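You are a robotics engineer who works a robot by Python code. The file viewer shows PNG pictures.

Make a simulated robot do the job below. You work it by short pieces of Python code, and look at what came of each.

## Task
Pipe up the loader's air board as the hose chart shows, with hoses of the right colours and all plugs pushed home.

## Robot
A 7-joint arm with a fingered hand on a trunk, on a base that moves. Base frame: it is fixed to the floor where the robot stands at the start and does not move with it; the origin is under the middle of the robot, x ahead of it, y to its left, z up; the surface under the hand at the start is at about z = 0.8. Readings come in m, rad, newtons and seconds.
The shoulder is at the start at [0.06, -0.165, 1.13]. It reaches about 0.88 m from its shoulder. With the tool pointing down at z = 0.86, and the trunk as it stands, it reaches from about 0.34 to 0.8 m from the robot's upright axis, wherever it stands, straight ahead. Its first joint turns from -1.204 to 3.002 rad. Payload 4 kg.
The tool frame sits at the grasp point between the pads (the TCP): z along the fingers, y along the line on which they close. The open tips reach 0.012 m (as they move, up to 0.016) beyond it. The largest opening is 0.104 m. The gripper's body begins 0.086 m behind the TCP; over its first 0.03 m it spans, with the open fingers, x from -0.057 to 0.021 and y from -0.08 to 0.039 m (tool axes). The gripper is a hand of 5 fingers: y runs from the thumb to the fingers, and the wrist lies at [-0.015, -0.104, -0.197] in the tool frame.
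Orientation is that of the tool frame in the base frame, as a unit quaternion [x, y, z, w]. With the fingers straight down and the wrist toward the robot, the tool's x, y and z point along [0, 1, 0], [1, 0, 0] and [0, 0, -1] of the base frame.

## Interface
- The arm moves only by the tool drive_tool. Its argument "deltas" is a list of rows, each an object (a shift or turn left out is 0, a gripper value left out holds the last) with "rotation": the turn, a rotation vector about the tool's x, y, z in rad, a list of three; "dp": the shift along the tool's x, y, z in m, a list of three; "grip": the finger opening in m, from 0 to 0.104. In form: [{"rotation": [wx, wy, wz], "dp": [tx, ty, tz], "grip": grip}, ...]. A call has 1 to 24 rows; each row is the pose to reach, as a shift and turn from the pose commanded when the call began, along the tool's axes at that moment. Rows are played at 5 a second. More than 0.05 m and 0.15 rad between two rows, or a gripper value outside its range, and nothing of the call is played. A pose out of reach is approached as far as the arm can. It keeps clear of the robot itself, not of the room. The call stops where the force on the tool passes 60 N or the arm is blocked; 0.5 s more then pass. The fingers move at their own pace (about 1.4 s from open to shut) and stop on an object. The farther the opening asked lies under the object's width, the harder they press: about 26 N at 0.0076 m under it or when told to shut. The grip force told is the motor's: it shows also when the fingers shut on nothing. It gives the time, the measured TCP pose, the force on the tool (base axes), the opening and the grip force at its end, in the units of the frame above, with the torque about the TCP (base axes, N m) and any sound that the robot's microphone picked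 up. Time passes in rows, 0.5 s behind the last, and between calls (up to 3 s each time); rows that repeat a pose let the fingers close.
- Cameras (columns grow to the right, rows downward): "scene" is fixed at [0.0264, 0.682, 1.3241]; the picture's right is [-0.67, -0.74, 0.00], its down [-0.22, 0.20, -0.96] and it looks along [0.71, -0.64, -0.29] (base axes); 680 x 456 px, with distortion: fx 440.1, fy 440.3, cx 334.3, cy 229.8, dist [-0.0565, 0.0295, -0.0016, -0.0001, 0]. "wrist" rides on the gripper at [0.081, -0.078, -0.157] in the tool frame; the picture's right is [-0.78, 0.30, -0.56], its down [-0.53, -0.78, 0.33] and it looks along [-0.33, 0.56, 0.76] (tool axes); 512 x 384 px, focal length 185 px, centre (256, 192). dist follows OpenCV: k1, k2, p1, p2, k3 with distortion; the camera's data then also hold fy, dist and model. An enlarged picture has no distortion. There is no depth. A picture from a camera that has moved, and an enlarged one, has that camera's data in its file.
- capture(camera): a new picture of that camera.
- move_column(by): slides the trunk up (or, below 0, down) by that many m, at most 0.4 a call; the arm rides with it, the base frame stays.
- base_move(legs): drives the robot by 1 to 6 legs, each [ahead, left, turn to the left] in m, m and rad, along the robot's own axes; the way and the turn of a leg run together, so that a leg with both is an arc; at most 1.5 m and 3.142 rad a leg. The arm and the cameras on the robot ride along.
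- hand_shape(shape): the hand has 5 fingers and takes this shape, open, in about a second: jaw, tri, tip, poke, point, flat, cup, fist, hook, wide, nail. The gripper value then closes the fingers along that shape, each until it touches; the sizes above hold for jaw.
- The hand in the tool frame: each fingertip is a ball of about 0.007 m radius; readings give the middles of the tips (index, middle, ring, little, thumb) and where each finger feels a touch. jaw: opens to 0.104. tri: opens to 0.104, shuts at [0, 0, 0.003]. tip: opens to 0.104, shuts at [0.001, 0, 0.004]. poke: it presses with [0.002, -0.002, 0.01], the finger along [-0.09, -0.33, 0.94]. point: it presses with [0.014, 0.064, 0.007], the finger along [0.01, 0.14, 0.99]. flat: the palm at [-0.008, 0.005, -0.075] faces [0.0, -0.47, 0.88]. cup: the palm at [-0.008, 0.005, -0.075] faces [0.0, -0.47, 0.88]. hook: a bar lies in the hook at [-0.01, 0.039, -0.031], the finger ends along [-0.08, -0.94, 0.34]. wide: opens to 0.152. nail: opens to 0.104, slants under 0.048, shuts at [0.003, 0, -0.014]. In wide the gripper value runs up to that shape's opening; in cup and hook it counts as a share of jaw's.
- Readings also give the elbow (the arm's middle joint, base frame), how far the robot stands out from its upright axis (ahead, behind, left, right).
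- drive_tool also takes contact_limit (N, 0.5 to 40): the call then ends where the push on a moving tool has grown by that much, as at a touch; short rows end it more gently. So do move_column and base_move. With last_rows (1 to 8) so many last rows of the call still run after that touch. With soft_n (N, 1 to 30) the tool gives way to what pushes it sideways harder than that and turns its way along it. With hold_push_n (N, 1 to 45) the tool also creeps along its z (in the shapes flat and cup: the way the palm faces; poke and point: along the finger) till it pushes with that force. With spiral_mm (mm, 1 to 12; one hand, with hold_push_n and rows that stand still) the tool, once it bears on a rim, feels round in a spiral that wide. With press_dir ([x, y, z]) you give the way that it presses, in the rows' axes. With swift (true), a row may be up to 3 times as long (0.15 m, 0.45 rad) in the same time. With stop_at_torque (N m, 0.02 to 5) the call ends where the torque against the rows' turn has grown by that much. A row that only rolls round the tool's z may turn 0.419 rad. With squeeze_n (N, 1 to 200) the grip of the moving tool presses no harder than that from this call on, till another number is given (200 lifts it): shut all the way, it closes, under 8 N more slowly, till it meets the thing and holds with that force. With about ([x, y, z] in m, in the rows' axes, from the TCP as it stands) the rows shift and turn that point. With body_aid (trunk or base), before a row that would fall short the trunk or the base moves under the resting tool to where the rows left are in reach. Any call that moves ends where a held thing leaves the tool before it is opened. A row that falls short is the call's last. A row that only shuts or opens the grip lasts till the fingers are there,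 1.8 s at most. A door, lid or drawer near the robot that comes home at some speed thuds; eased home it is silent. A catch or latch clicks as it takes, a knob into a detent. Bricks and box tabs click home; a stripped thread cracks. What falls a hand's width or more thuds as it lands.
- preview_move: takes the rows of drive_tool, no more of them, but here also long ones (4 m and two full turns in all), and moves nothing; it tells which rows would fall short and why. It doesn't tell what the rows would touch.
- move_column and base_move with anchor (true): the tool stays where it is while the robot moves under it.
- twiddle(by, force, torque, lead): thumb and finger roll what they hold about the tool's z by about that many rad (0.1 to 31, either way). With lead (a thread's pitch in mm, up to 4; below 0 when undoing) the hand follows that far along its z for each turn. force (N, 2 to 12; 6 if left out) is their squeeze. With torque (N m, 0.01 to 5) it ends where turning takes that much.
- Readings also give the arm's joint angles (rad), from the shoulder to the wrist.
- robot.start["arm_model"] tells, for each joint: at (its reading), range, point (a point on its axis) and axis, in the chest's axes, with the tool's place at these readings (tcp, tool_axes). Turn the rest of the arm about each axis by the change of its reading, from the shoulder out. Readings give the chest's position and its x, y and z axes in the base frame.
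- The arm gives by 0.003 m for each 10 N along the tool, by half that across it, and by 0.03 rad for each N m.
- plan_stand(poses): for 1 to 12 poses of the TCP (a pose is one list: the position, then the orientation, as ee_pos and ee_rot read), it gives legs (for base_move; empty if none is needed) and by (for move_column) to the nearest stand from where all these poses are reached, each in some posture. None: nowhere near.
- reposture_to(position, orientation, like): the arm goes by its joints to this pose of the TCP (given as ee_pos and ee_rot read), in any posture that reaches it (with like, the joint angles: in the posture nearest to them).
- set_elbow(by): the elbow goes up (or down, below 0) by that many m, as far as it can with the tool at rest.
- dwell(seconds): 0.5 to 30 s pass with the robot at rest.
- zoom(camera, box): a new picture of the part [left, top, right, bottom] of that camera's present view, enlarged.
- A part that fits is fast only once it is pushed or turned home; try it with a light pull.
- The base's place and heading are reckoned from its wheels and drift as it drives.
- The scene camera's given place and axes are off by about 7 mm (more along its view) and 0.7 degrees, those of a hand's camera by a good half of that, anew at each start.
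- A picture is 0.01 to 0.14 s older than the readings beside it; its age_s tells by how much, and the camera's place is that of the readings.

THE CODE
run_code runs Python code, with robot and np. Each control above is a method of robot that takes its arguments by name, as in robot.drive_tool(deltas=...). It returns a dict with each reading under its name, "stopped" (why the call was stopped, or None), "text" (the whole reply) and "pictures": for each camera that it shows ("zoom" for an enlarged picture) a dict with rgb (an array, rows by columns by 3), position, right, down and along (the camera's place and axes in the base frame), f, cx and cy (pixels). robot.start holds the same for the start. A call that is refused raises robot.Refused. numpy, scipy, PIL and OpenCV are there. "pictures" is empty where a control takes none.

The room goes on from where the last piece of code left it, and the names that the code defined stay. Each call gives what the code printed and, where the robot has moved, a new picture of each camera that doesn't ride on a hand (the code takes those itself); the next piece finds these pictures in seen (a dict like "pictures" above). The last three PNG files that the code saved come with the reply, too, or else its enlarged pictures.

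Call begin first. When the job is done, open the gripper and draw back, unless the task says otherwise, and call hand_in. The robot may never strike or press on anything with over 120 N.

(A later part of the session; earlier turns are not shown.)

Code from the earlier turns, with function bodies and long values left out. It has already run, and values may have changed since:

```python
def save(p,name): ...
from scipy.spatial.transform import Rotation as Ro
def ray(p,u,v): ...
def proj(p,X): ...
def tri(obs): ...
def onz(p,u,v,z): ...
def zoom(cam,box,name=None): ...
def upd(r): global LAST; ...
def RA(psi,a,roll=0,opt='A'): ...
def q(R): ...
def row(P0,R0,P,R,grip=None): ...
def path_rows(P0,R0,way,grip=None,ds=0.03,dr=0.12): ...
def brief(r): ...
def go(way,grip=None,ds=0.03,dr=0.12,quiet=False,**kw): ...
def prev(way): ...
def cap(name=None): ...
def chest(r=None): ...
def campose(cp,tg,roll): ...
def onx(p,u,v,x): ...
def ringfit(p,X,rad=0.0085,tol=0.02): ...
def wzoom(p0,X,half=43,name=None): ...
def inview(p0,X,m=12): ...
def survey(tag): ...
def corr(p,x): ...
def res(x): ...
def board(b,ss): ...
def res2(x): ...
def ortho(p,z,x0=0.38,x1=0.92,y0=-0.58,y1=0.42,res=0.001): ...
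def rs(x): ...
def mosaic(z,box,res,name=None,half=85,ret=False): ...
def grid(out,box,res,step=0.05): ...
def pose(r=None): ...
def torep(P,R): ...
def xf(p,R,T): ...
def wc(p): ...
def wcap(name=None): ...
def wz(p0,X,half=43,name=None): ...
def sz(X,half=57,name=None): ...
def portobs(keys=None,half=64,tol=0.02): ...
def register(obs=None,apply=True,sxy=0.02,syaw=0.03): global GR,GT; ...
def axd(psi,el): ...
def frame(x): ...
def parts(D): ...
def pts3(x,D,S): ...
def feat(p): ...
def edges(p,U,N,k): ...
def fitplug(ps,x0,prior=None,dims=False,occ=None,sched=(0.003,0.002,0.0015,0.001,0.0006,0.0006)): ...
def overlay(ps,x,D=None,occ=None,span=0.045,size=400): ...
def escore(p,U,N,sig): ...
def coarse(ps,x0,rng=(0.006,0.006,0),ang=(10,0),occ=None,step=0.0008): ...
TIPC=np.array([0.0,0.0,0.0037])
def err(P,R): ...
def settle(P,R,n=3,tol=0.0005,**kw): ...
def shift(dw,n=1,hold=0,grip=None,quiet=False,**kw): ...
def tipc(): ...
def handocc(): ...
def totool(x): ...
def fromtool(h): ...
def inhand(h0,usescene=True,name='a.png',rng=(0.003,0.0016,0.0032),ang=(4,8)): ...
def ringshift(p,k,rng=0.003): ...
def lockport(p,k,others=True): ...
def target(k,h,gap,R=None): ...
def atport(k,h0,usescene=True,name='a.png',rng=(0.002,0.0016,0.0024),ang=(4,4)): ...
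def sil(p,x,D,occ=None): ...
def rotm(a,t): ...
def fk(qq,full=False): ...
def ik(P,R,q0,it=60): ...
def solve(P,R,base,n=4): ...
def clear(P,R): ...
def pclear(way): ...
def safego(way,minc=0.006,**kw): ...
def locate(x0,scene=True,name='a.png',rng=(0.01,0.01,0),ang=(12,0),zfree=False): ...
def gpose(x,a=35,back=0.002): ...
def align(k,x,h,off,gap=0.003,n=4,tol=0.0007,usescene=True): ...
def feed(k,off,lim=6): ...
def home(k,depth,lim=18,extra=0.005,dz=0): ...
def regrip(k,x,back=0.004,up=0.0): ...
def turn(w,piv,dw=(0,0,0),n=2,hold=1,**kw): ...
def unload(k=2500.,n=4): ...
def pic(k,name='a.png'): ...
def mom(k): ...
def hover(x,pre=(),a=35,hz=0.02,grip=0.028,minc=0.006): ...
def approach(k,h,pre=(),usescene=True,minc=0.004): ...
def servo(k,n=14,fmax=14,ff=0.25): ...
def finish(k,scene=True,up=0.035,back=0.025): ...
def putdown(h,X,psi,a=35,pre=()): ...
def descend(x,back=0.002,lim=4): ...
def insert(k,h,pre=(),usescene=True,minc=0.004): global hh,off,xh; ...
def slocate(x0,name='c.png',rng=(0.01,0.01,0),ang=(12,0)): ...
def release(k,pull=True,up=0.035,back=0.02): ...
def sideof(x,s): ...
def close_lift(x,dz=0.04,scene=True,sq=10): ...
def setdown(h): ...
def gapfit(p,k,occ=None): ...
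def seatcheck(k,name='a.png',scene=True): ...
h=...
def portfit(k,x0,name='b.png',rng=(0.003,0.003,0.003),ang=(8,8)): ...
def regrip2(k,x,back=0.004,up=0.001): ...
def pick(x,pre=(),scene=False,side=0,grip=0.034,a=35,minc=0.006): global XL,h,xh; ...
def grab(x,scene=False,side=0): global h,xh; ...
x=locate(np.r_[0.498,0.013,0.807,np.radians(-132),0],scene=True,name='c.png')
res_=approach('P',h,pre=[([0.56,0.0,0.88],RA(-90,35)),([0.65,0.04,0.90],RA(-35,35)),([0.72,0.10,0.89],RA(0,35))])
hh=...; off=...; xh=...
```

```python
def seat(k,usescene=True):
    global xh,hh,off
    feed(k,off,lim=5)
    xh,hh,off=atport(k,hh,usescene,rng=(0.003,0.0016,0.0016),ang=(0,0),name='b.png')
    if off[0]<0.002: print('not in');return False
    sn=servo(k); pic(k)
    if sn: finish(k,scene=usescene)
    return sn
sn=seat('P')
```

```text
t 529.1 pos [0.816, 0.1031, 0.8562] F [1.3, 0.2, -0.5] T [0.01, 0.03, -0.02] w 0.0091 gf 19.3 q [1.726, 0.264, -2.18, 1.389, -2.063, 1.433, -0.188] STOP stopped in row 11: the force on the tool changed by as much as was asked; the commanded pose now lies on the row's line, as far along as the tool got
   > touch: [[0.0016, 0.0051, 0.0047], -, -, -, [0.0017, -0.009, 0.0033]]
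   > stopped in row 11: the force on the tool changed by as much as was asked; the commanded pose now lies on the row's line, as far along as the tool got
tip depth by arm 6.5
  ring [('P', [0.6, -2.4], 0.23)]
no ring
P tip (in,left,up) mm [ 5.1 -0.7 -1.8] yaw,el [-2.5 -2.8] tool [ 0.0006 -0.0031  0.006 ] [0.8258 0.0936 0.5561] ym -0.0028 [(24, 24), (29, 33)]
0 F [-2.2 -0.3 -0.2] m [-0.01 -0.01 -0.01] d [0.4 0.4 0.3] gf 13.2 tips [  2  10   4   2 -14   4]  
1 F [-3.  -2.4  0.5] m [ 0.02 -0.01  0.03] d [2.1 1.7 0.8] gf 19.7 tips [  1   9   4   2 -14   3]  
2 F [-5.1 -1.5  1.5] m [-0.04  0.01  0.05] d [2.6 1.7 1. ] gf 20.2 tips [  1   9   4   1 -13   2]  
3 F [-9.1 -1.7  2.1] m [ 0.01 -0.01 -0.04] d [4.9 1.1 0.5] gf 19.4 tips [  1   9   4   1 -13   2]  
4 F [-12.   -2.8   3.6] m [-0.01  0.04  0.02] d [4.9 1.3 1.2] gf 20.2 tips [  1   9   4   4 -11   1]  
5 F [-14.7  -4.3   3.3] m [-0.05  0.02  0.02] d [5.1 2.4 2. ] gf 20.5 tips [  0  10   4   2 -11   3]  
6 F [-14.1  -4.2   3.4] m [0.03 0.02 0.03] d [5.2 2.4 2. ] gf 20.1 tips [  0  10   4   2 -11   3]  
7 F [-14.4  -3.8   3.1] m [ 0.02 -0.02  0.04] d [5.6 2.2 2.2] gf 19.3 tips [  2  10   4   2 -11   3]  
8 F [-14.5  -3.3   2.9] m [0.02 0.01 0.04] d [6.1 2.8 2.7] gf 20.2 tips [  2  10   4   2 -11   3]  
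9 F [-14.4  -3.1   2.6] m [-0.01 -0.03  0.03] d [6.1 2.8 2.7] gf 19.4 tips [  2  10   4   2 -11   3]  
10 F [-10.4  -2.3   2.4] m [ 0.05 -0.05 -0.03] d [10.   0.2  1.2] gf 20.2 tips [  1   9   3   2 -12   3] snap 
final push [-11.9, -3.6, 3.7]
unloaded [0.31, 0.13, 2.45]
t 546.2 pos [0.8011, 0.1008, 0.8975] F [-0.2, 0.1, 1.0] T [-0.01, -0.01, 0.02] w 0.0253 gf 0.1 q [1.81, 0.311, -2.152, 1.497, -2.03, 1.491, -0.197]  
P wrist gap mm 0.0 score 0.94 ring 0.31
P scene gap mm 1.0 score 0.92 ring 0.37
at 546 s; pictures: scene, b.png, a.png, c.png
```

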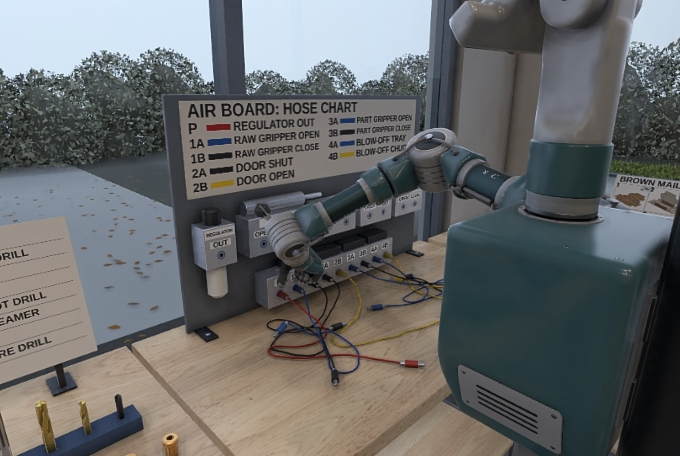

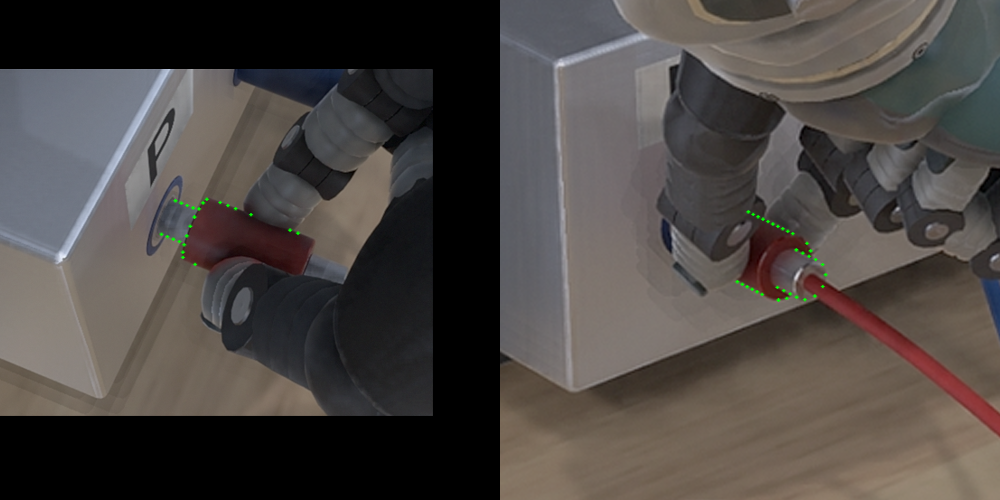

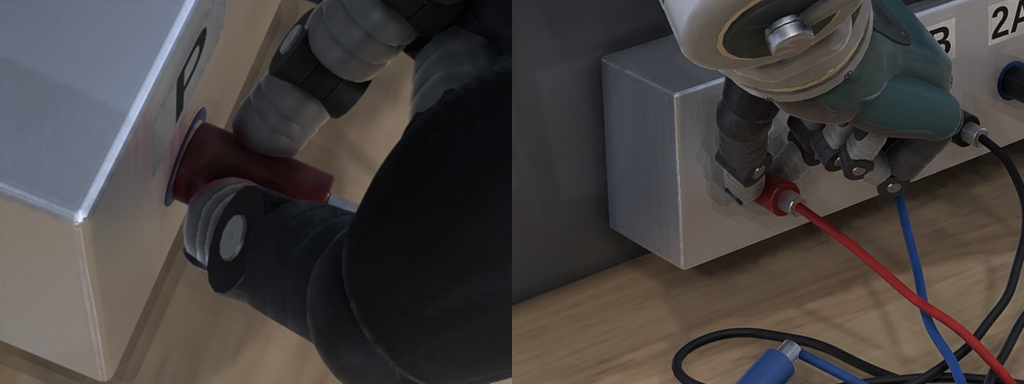

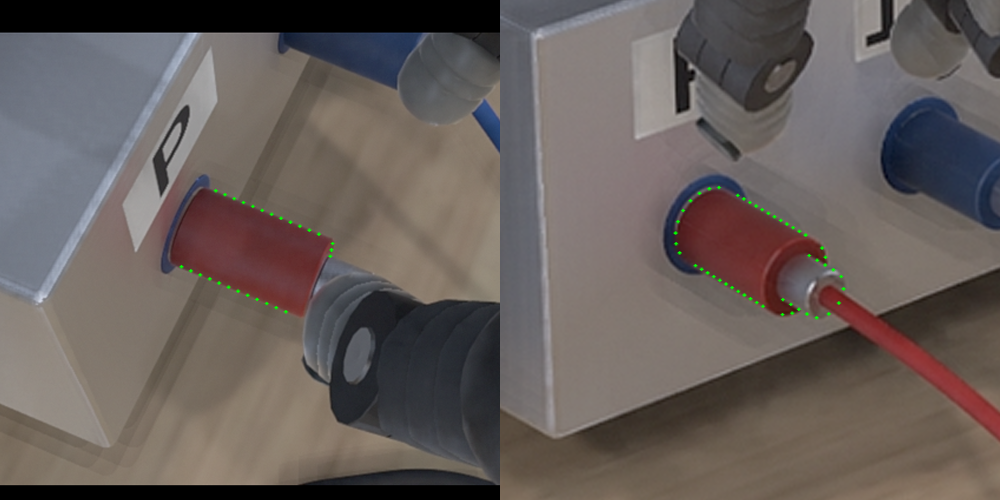

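```python
safego([([0.70,0.07,0.98],RA(10,35)),([0.60,0.02,1.04],RA(70,12))])
mosaic(0.807,(0.42,0.86,-0.15,0.42),0.0006,'a.png')
mosaic(0.807,(0.52,0.84,-0.03,0.27),0.0003,'b.png',half=50)
zoom('scene',[250,280,430,400],'c.png')
```

```text
clear (0.0631, 'cam-face')
t 549.7 pos [0.5965, 0.0155, 1.0407] F [0.6, 0.0, -0.2] T [-0.01, 0.02, 0.03] w 0.0253 gf 0.1 q [2.403, 1.18, -2.14, 2.304, -1.843, 1.265, -1.588]
at 550 s; pictures: scene, a.png, b.png, c.png
```

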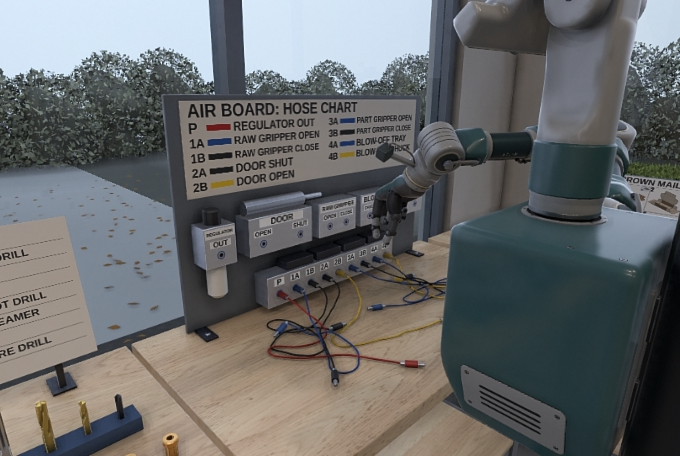

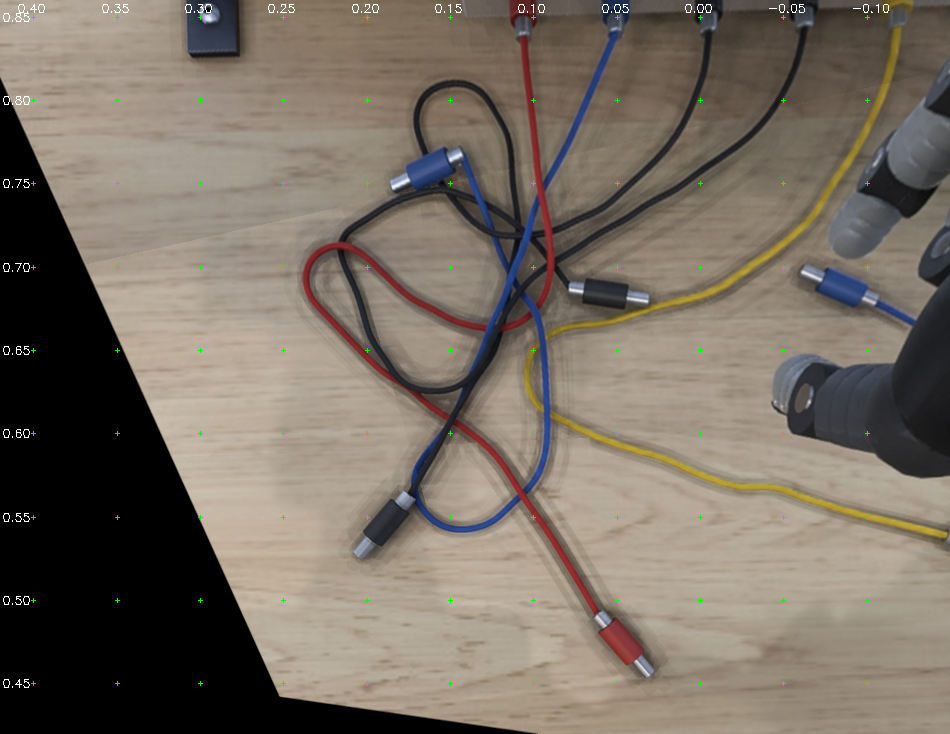

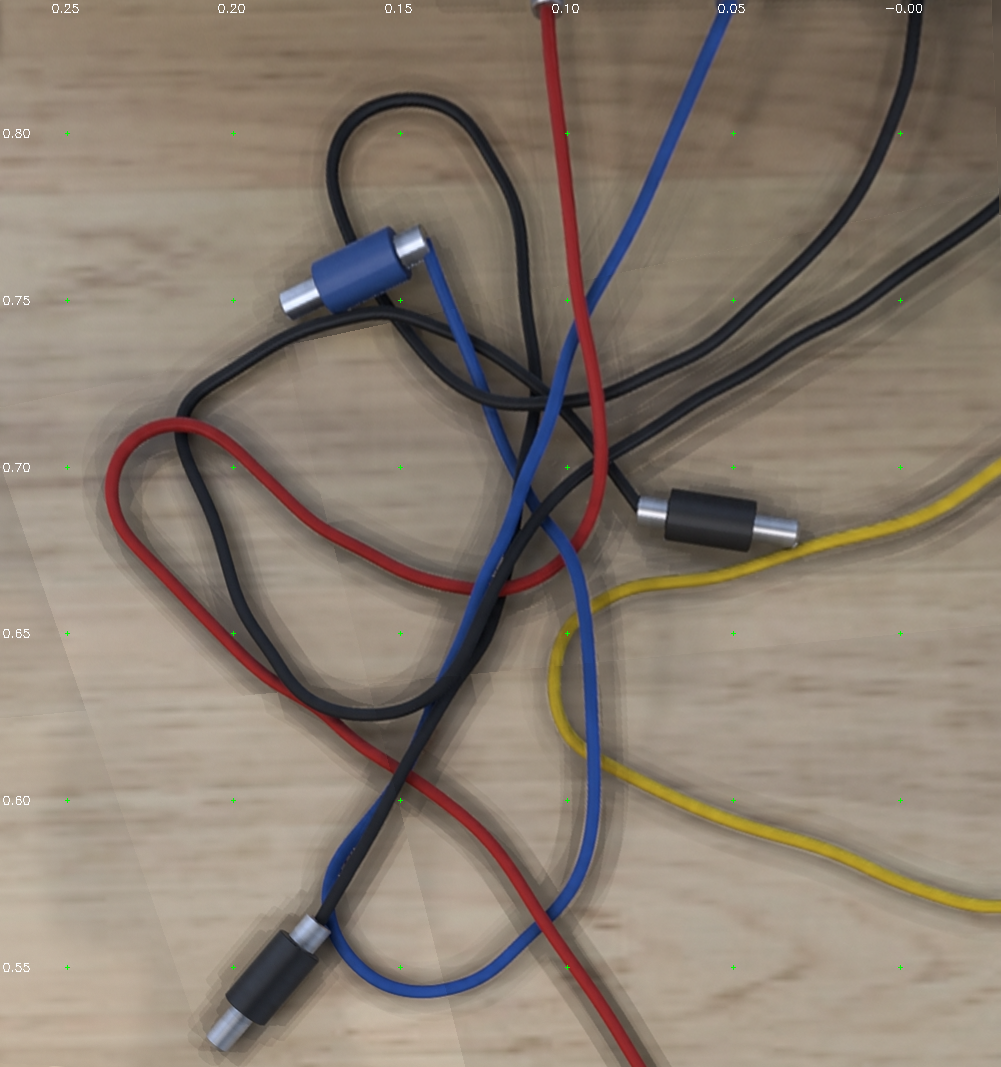

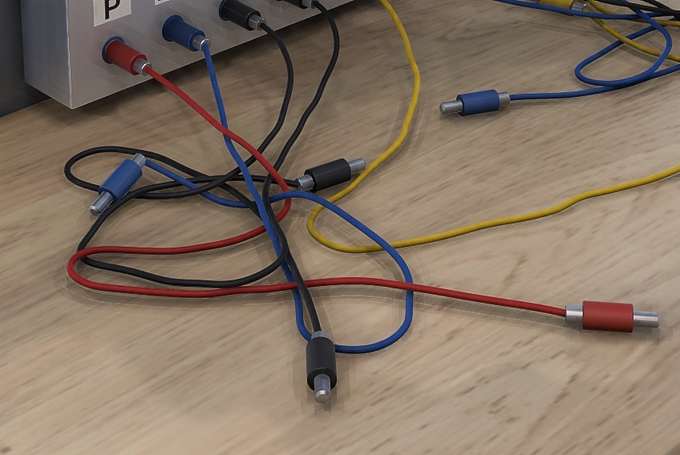

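```python
def gpose(x,a=35,back=0.002,opt='A'):
    R=RA(np.degrees(x[3]),a,0,opt);return x[:3]-back*axd(x[3],0)-R@TIPC,R
x=locate(np.r_[0.684,0.057,0.807,np.radians(-100),0],scene=True,name='c.png')
P,R=gpose(sideof(x,-0.006),10,0.004,'B')
safego([(P+[0,0,0.08],R),(P+[0,0,0.022],R)],grip=0.04); upd(robot.dwell(seconds=0.5))
x=locate(x,scene=False,rng=(0.005,0.005,0),ang=(8,0),name='b.png');cap('a.png')
```

```text
plug [0.686  0.0618 0.8064] [-98.3139  -0.9621] [(65, 75), (52, 71)]
clear (0.0555, 'pip-table')
t 551.9 pos [0.6798, 0.0623, 0.832] F [-0.2, -0.5, 0.4] T [0.01, -0.01, 0.0] w 0.0401 gf 0.1 q [1.808, 0.682, -2.208, 1.955, -2.307, 1.182, -1.503]  
plug [0.6848 0.0634 0.8068] [-98.1216  -1.4566] [(59, 62)]
at 552 s; pictures: scene, c.png, b.png, a.png
```

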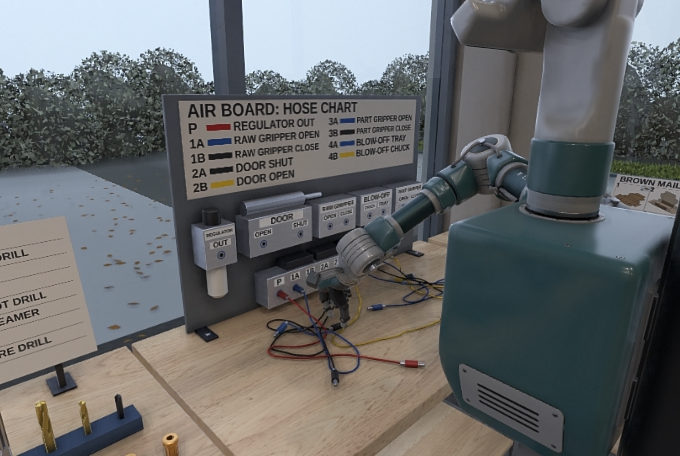

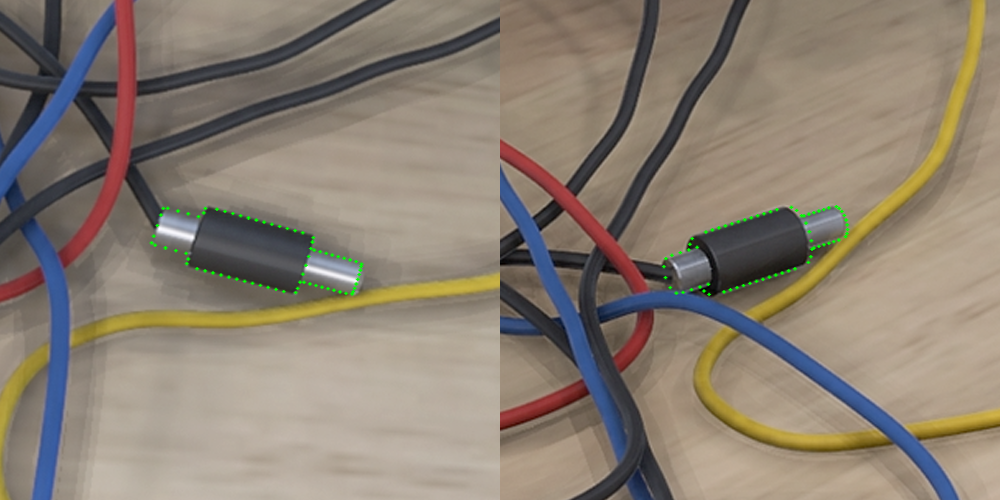

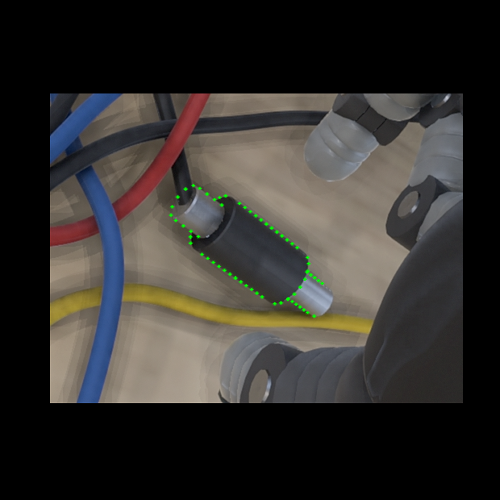

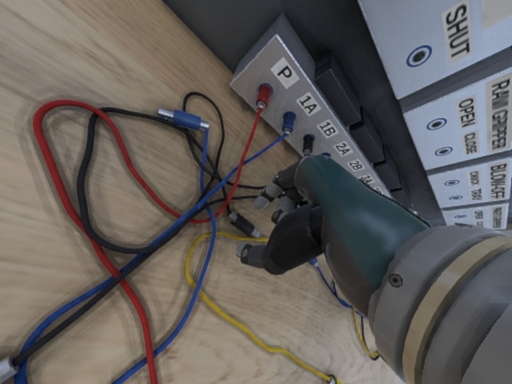

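```python
e=descend(sideof(x,-0.005),back=0.002)
p0=wcap();wz(p0,x[:3],50,'b.png')
if abs(e[2])<0.0045:
    xh,h=close_lift(sideof(x,-0.005),dz=0.028,scene=True); sz(xh[:3],57,'c.png')
```

```text
tip-target along,left,up [-0.7  2.2  1.4] [-0.57, -0.98, 5.56] 0.039 [[0.003, 0.029, 0.0125], None, None, None, [0.0043, -0.0311, 0.0117]]
t 559.1 pos [0.6812, 0.0625, 0.8139] F [1.14, 0.13, 5.67] T [0.02, -0.06, 0.01] w 0.0093 gf 10.1 q [1.763, 0.672, -2.217, 1.936, -2.36, 1.169, -1.471]  
   > touch: [[0.0014, 0.0105, 0.0067], -, -, -, [-0.0005, -0.006, 0.0024]]
t 561.9 pos [0.6796, 0.063, 0.8387] F [0.3, 0.3, -0.4] T [0.0, -0.01, -0.02] w 0.0071 gf 4.7 q [1.817, 0.689, -2.197, 1.965, -2.297, 1.192, -1.513]  
   > touch: [[0.0007, 0.007, 0.0038], -, -, -, [-0.0001, -0.007, 0.003]]
[ 0.001   0.012   0.005   0.0005 -0.0134  0.0026] span 0.025518032839543098
plug [0.6812 0.0633 0.8313] [-98.3904   4.0456] tool [-0.003   0.0004  0.008 ] [-0.9952  0.004   0.0982] ym -0.0007 [(18, 25), (41, 48)]
at 562 s; pictures: scene, b.png, a.png, c.png
```

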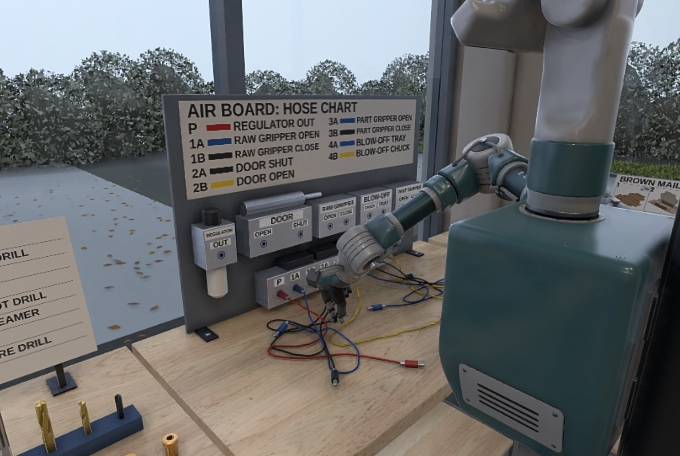

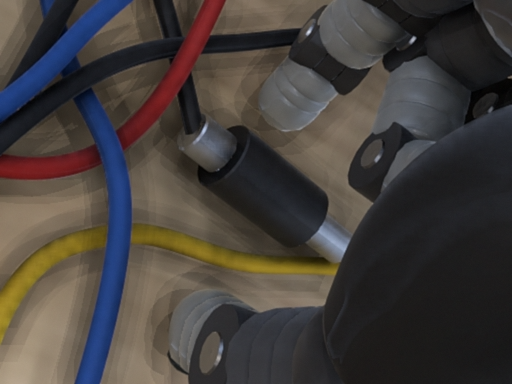

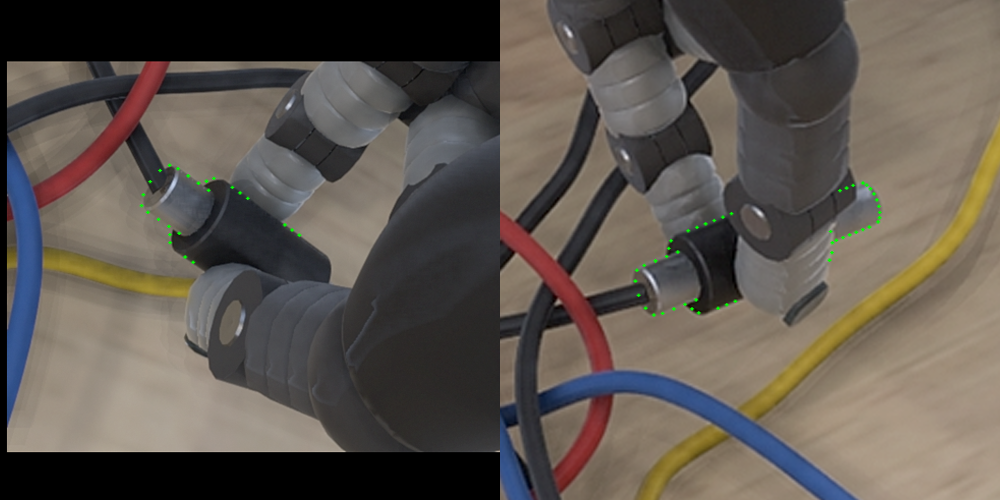

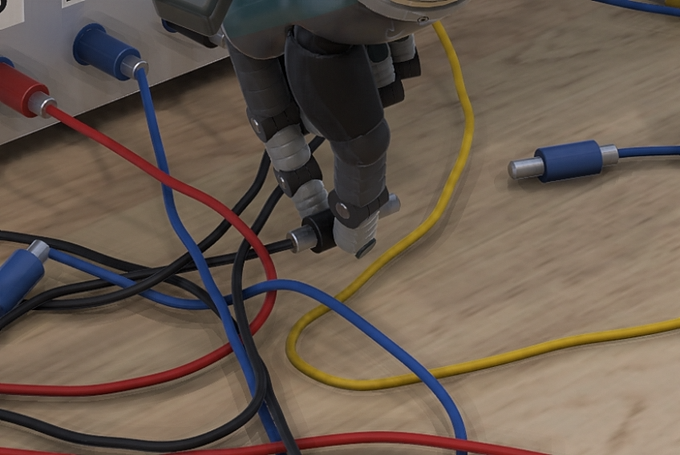

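```python
def moveplug(h,X,dpsi=0,dz=0.025,via=(),lim=4):
    P0,R0=pose();R=Ro.from_rotvec([0,0,np.radians(dpsi)]).as_matrix()@R0
    P=np.r_[X[:2],0.807+dz]-R@h[0]
    return safego(list(via)+[(P,R)],contact_limit=lim,minc=0.003)
r=upd(robot.drive_tool(deltas=[{'grip':0.0}]*3,squeeze_n=18))
r=moveplug(h,[0.615,-0.03],dpsi=-10)
if r and not r['stopped']:
    x=setdown(h); XA1=x.copy()
    safego([([0.60,-0.02,0.93],pose()[1]),([0.60,0.0,1.04],RA(70,12))])
    mosaic(0.807,(0.50,0.84,-0.08,0.28),0.00035,'a.png',half=55)
```

```text
clear (0.0624, 'pip-table')
t 567.8 pos [0.6137, -0.0328, 0.8376] F [0.3, -0.1, -0.4] T [0.02, 0.02, 0.0] w 0.0055 gf 8.5 q [1.773, 1.035, -2.169, 2.176, -2.421, 1.325, -1.504]  
   > touch: [[0.0015, 0.0073, 0.0048], -, -, -, [-0.0001, -0.0066, 0.0026]]
t 571.9 pos [0.6153, -0.0309, 0.8138] F [0.7, 1.3, -0.4] T [0.01, -0.02, -0.01] w 0.0056 gf 9.6 q [1.714, 1.011, -2.182, 2.143, -2.473, 1.299, -1.468] STOP stopped in row 9: the force on the tool changed by as much as was asked; the commanded pose now lies on the row's line, as far along as the tool got
   > touch: [[0.0009, 0.0068, 0.0035], -, -, -, [-0.0007, -0.0071, 0.0033]]
   > stopped in row 9: the force on the tool changed by as much as was asked; the commanded pose now lies on the row's line, as far along as the tool got
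plug [ 0.6147 -0.0284  0.807 ] [-107.6137   -1.6631] [(58, 60)]
clear (0.0795, 'pip-table')
t 576.6 pos [0.5976, -0.0042, 1.0419] F [-0.2, 0.5, 0.3] T [0.01, 0.01, 0.04] w 0.0364 gf 0.0 q [2.175, 1.288, -1.885, 2.295, -1.878, 1.346, -1.691]
at 577 s; pictures: scene, b.png, a.png
```

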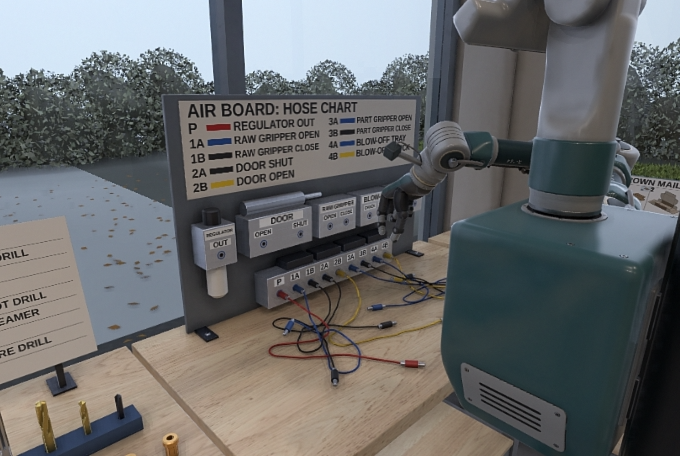

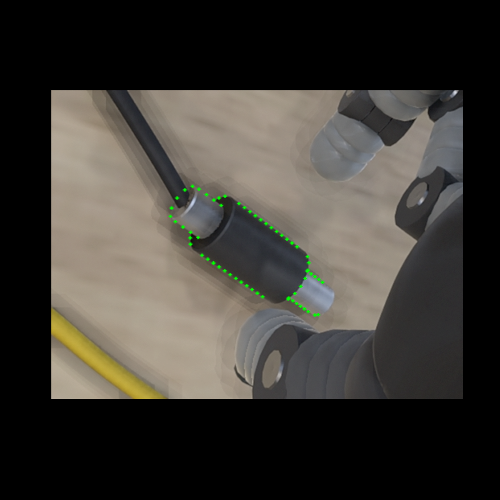

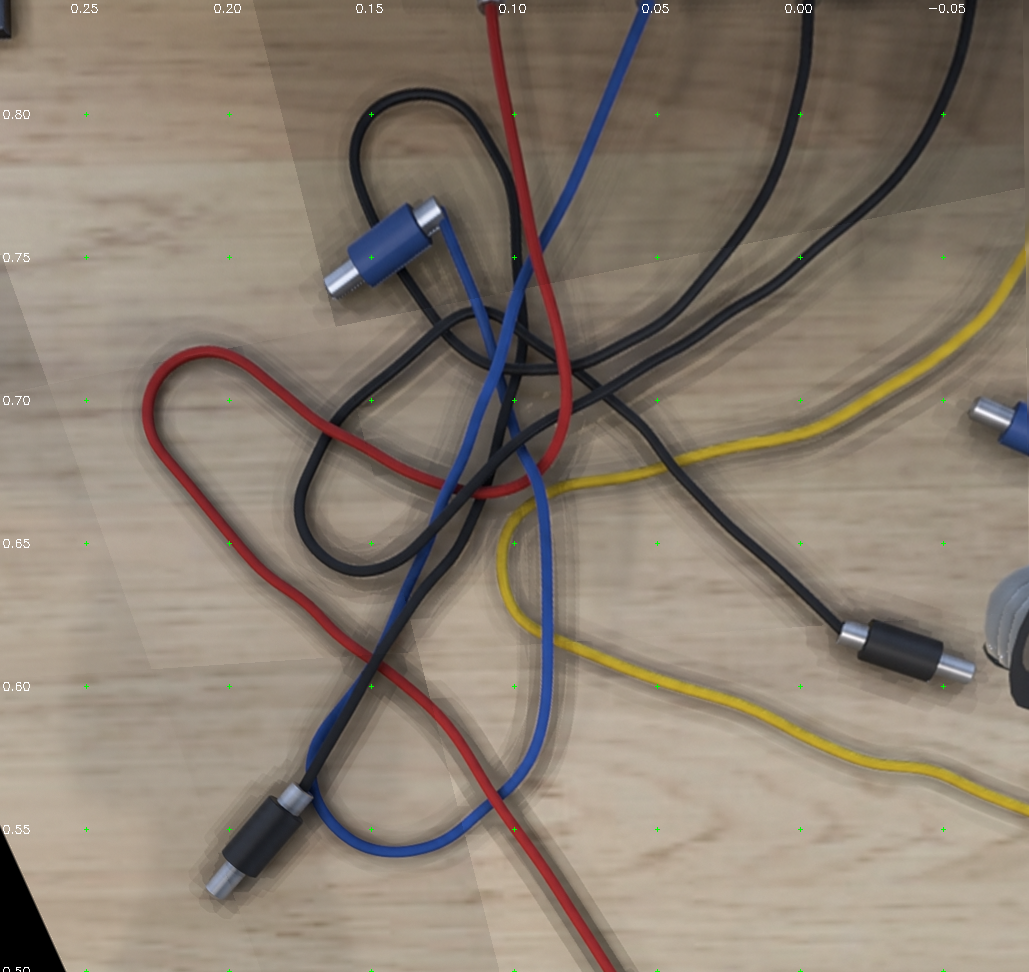

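```python
x=locate(np.r_[0.754,0.146,0.811,np.radians(128),np.radians(-15)],scene=True,name='c.png',rng=(0.006,0.006,0.003),ang=(8,8),zfree=True)
for a in (0,-8):
    P,R=gpose(x,a,0.002);print(a,clear(P,R),prev([(P+[-0.03,0,0.1],R),(P,R)]))
```

```text
plug [0.7548 0.1482 0.8102] [117.8087 -16.3771] [(41, 75), (68, 73)]
0 (-0.006, 'pip4-P') every row is in reach
-8 (0.0022, 'pip4-P') every row is in reach
at 577 s; pictures: scene, c.png
```

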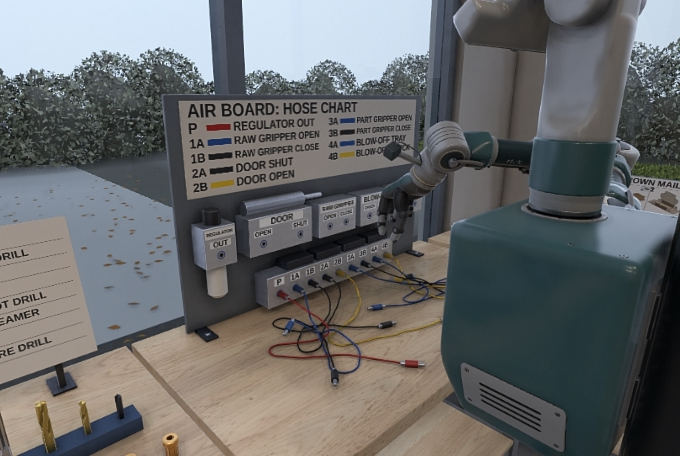

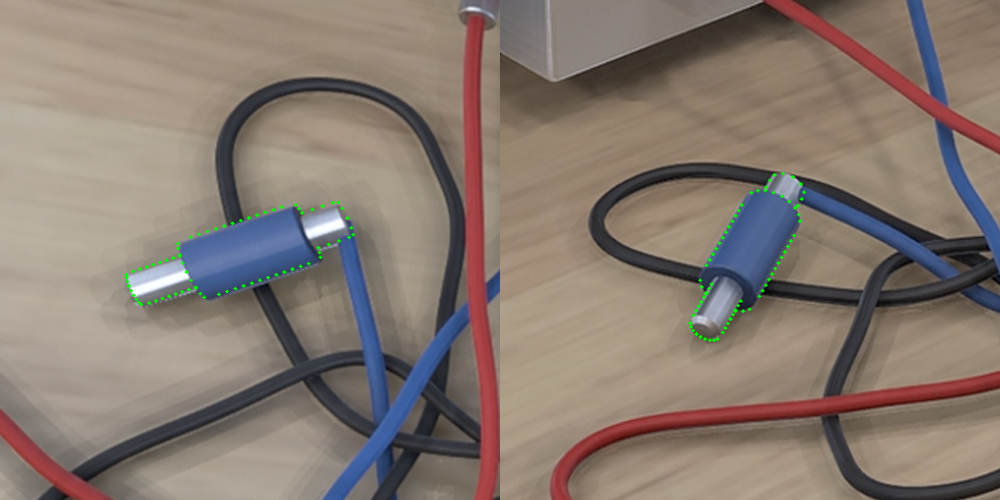

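```python
for a in (-15,-25,-32):
  for dp in (0,-10):
    xx=x+[0,0,0,np.radians(dp),0];P,R=gpose(xx,a,0.003);print(a,dp,clear(P,R),pclear([(P+[-0.03,0,0.1],R),(P+[0,0,0.02],R),(P,R)]),prev([(P+[-0.03,0,0.1],R),(P,R)])[:60])
xx=x+[0,0,0,np.radians(-8),0];P,R=gpose(xx,-25,0.003)
safego([(P+[-0.03,0,0.1],R),(P+[0,0,0.02],R)],grip=0.031); upd(robot.dwell(seconds=0.5))
x=locate(x,scene=True,name='c.png',rng=(0.003,0.003,0.002),ang=(4,4),zfree=True);cap('a.png')
```

```text
-15 0 (0.0087, 'pip4-P') (0.0087, 'pip4-P') every row is in reach
-15 -10 (0.0073, 'pip4-P') (0.0073, 'pip4-P') every row is in reach
-25 0 (0.0192, 'pip4-P') (0.0192, 'pip4-P') every row is in reach
-25 -10 (0.0171, 'pip4-P') (0.0171, 'pip4-P') every row is in reach
-32 0 (0.0265, 'pip4-P') (0.0265, 'pip4-P') every row is in reach
-32 -10 (0.024, 'pip4-P') (0.024, 'pip4-P') every row is in reach
clear (0.0302, 'pip4-P')
t 579.4 pos [0.7521, 0.1421, 0.8317] F [-0.3, 0.5, -0.6] T [0.01, -0.02, 0.01] w 0.029 gf 0.1 q [1.696, 0.443, -2.103, 1.686, -2.365, 1.084, -2.016]  
plug [0.755  0.1484 0.8102] [117.5504 -16.68  ] [(44, 71), (72, 73)]
at 580 s; pictures: scene, c.png, a.png
```

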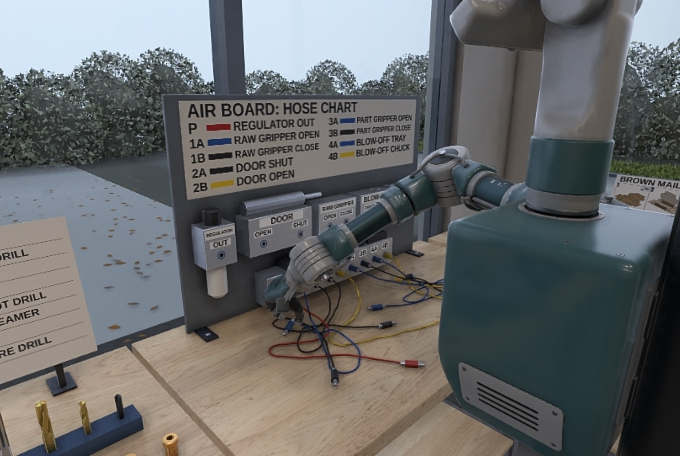

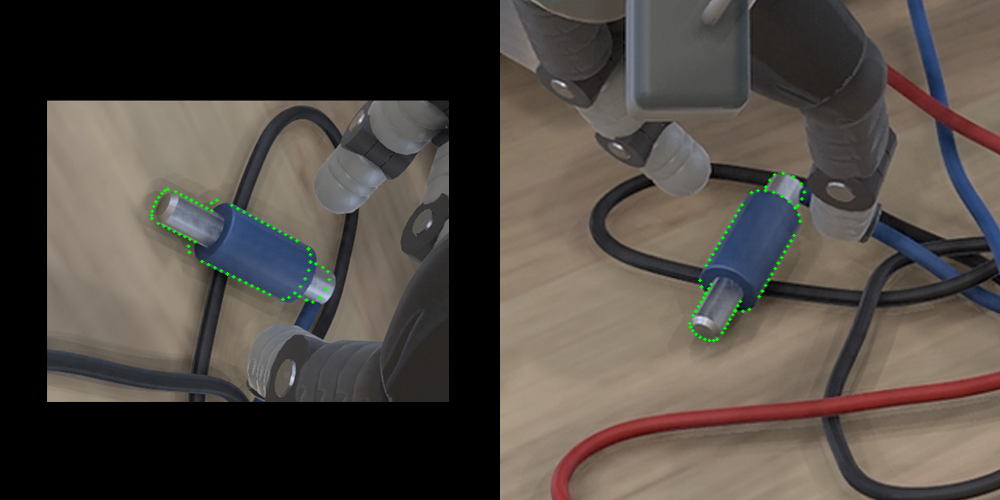

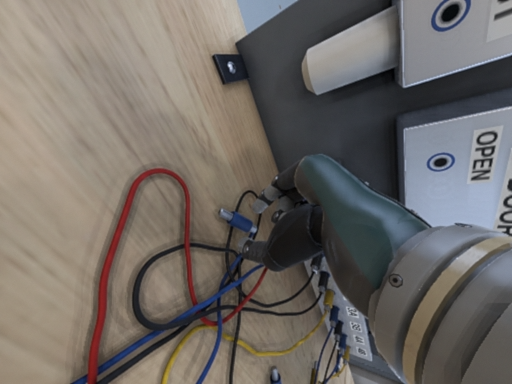

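```python
Xg=x[:3]-0.004*axd(x[3],x[4])
shift(Xg+[0,0,0.008]-tipc(),n=3,hold=1,quiet=True,contact_limit=4)
shift(Xg+[0,0,0.0]-tipc(),n=4,hold=2,contact_limit=3); print(tipc()-Xg)
p0=wcap();wz(p0,x[:3],50,'b.png')
xh,h=close_lift(x,dz=0.028,scene=True,sq=12); sz(xh[:3],57,'c.png')
```

```text
t 582.3 pos [0.7542, 0.1428, 0.8152] F [0.11, -0.26, -0.04] T [0.01, 0.0, 0.01] w 0.029 gf 0.1 q [1.665, 0.431, -2.11, 1.66, -2.393, 1.068, -2.0]  
[-0.0003  0.0011  0.0005]
t 584.9 pos [0.7544, 0.1427, 0.8153] F [0.17, 0.25, 0.06] T [0.01, 0.03, -0.02] w 0.0072 gf 12.5 q [1.665, 0.431, -2.11, 1.66, -2.393, 1.068, -2.0]  
   > touch: [[-0.0007, 0.0075, 0.0037], -, -, -, [-0.0001, -0.0073, 0.003]]
t 587.4 pos [0.7543, 0.1425, 0.8438] F [0.1, -0.4, -0.1] T [0.03, 0.01, -0.01] w 0.0072 gf 12.2 q [1.717, 0.449, -2.091, 1.693, -2.339, 1.091, -2.035]  
   > touch: [[0.0004, 0.0066, 0.0042], -, -, -, [0.0, -0.006, 0.0032]]
[ 0.0015  0.0107  0.0039  0.0002 -0.012   0.0028] span 0.02276378703115982
plug [0.758  0.1463 0.836 ] [116.372  -15.7756] tool [0.0019 0.0016 0.0078] [ 0.9826 -0.1091 -0.1501] ym -0.0007 [(25, 38), (47, 47)]
at 587 s; pictures: scene, b.png, a.png, c.png
```

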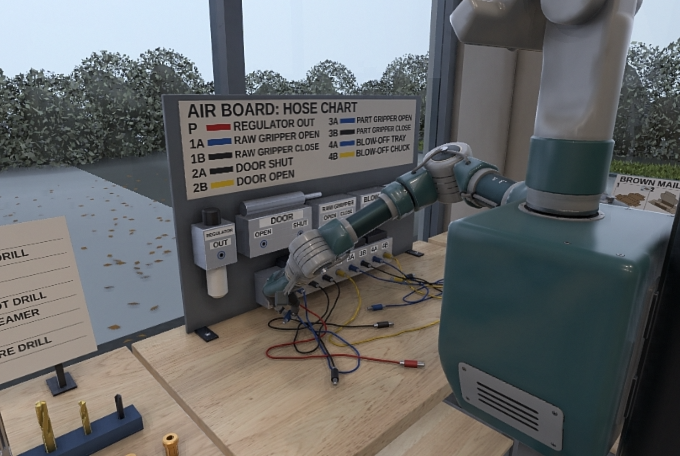

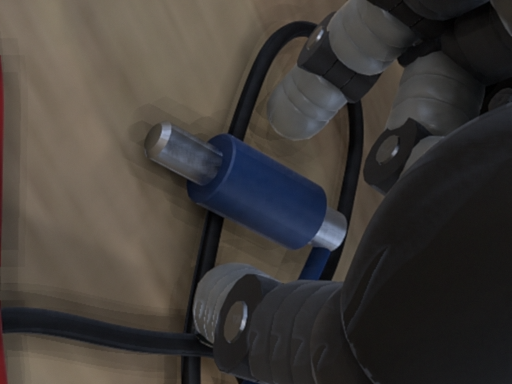

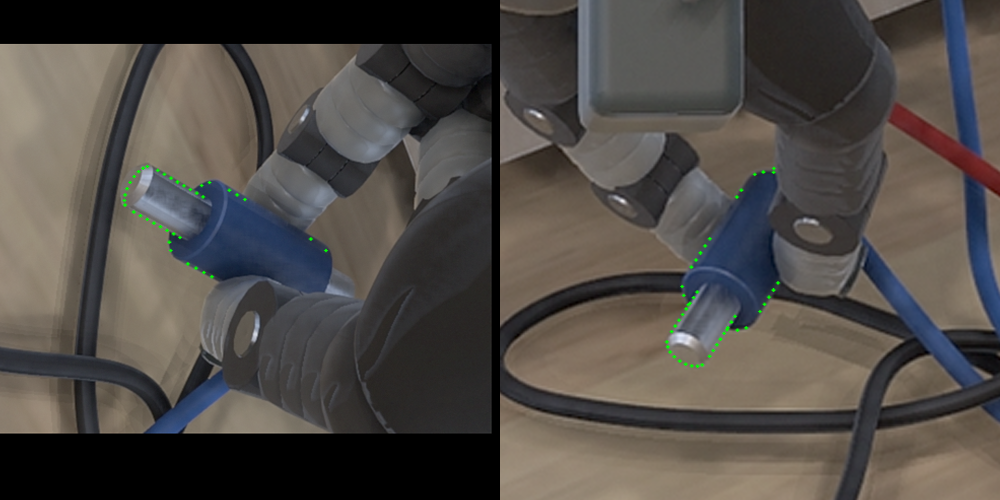

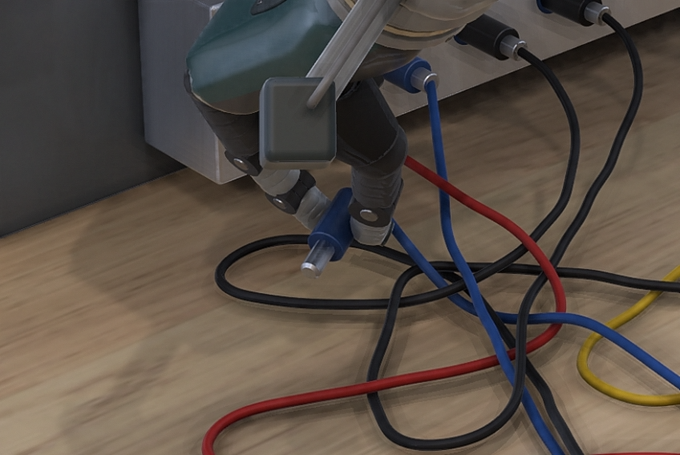

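```python
R=RA(60,-9);P=np.array([0.755,0.245,0.807+0.028])-R@h[0]
r=safego([(pose()[0]+[0,0.04,0.005],RA(100,-20)),(P,R)],contact_limit=4)
if r and not r['stopped']:
    xh,h=inhand(h,usescene=True,name='c.png')
    x=setdown(h); XL2=x.copy()
    safego([(pose()[0]+[-0.04,0,0.09],pose()[1]),([0.60,0.05,1.04],RA(70,12))])
    mosaic(0.807,(0.44,0.84,-0.08,0.32),0.0004,'a.png',half=60)
```

```text
clear (0.0373, 'mcp-face')
t 591.8 pos [0.7517, 0.2398, 0.8424] F [0.1, -0.7, 0.2] T [0.04, -0.02, -0.02] w 0.0071 gf 12.3 q [1.583, 0.098, -1.894, 1.304, -2.091, 1.538, -1.377]  
   > touch: [[0.0002, 0.0069, 0.0034], -, -, -, [0.0014, -0.0074, 0.0031]]
plug [0.7552 0.2466 0.8366] [65.2271 -0.8921] tool [0.0037 0.0006 0.0053] [ 0.9846 -0.0925 -0.1485] ym -0.0007 [(28, 43), (57, 59)]
t 595.5 pos [0.7519, 0.2403, 0.8118] F [-1.1, 0.3, 1.5] T [-0.02, 0.01, 0.02] w 0.0071 gf 11.6 q [1.536, 0.084, -1.92, 1.271, -2.124, 1.496, -1.354] STOP stopped in row 8: the force on the tool changed by as much as was asked; the commanded pose now lies on the row's line, as far along as the tool got
   > touch: [[-0.0002, 0.0074, 0.004], -, -, -, [0.0007, -0.007, 0.0028]]
   > stopped in row 8: the force on the tool changed by as much as was asked; the commanded pose now lies on the row's line, as far along as the tool got
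plug [0.7578 0.2418 0.8073] [85.491  -2.0516] [(48, 71)]
clear (0.048, 'mcp-face')
t 601.2 pos [0.5972, 0.047, 1.0398] F [0.5, 0.8, 0.3] T [0.03, -0.01, -0.02] w 0.0362 gf 0.0 q [1.93, 1.14, -1.621, 2.316, -1.918, 1.466, -1.534]
at 601 s; pictures: scene, c.png, b.png, a.png
```

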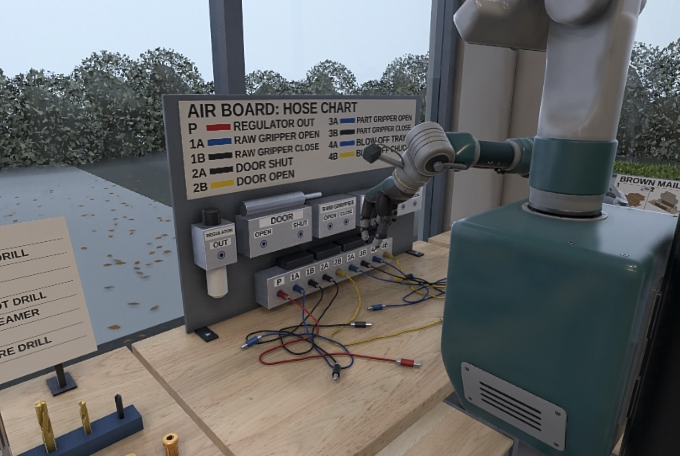

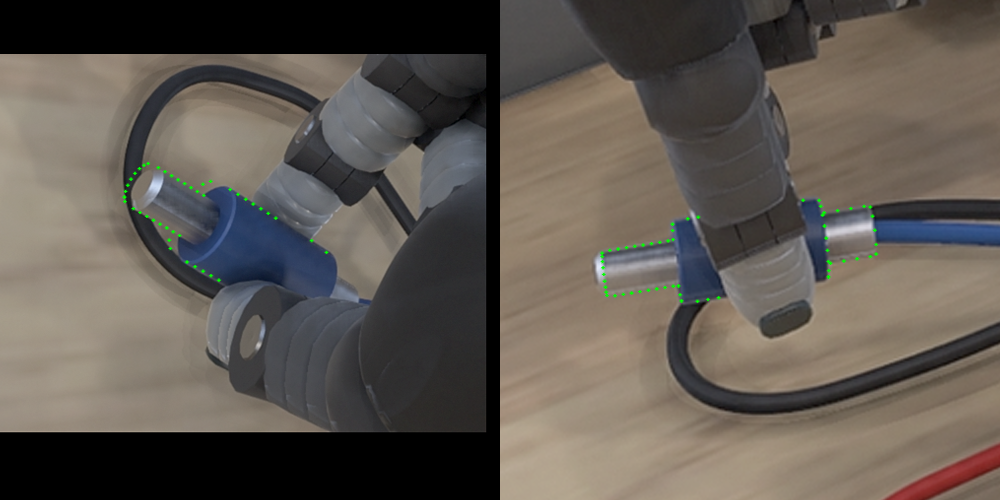

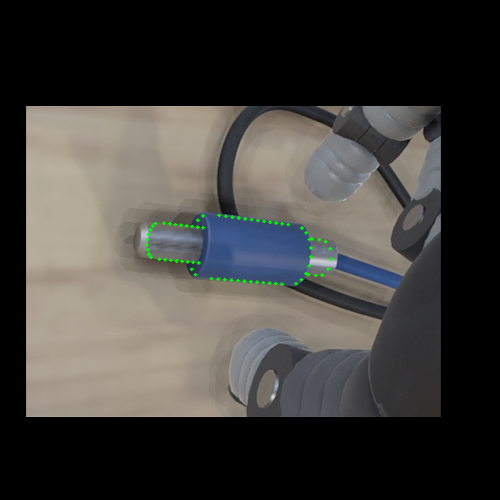

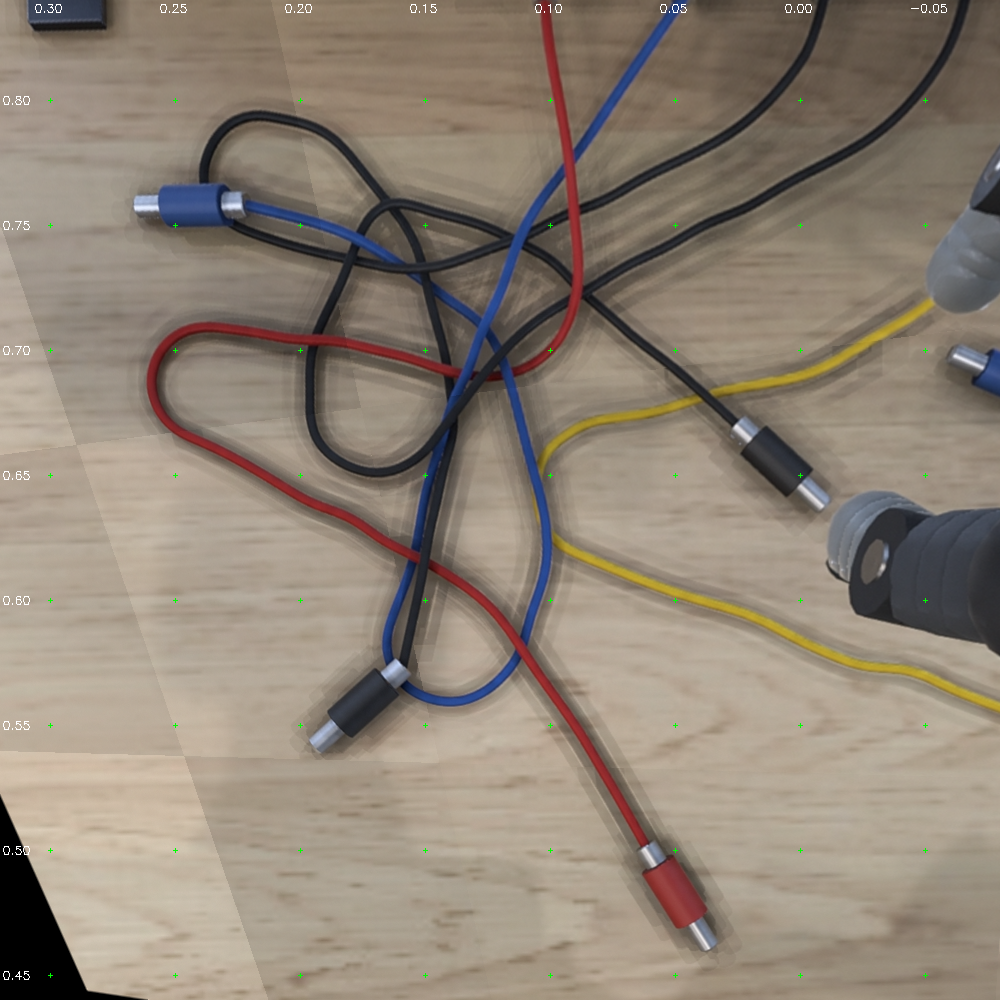

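```python
x=locate(np.r_[0.758,0.241,0.81,np.radians(90),np.radians(-10)],scene=True,name='c.png',rng=(0.005,0.005,0.003),ang=(8,12),zfree=True)
for a in (35,28):
    P,R=gpose(x,a,0.0);print(a,clear(P,R),prev([(P+[-0.03,0,0.1],R),(P,R)]))
```

```text
plug [0.7586 0.2454 0.8082] [ 84.6423 -12.5784] [(61, 71), (71, 75)]
35 (0.0127, 'pip4-table') every row is in reach
28 (0.0198, 'pip4-table') every row is in reach
at 601 s; pictures: scene, c.png
```

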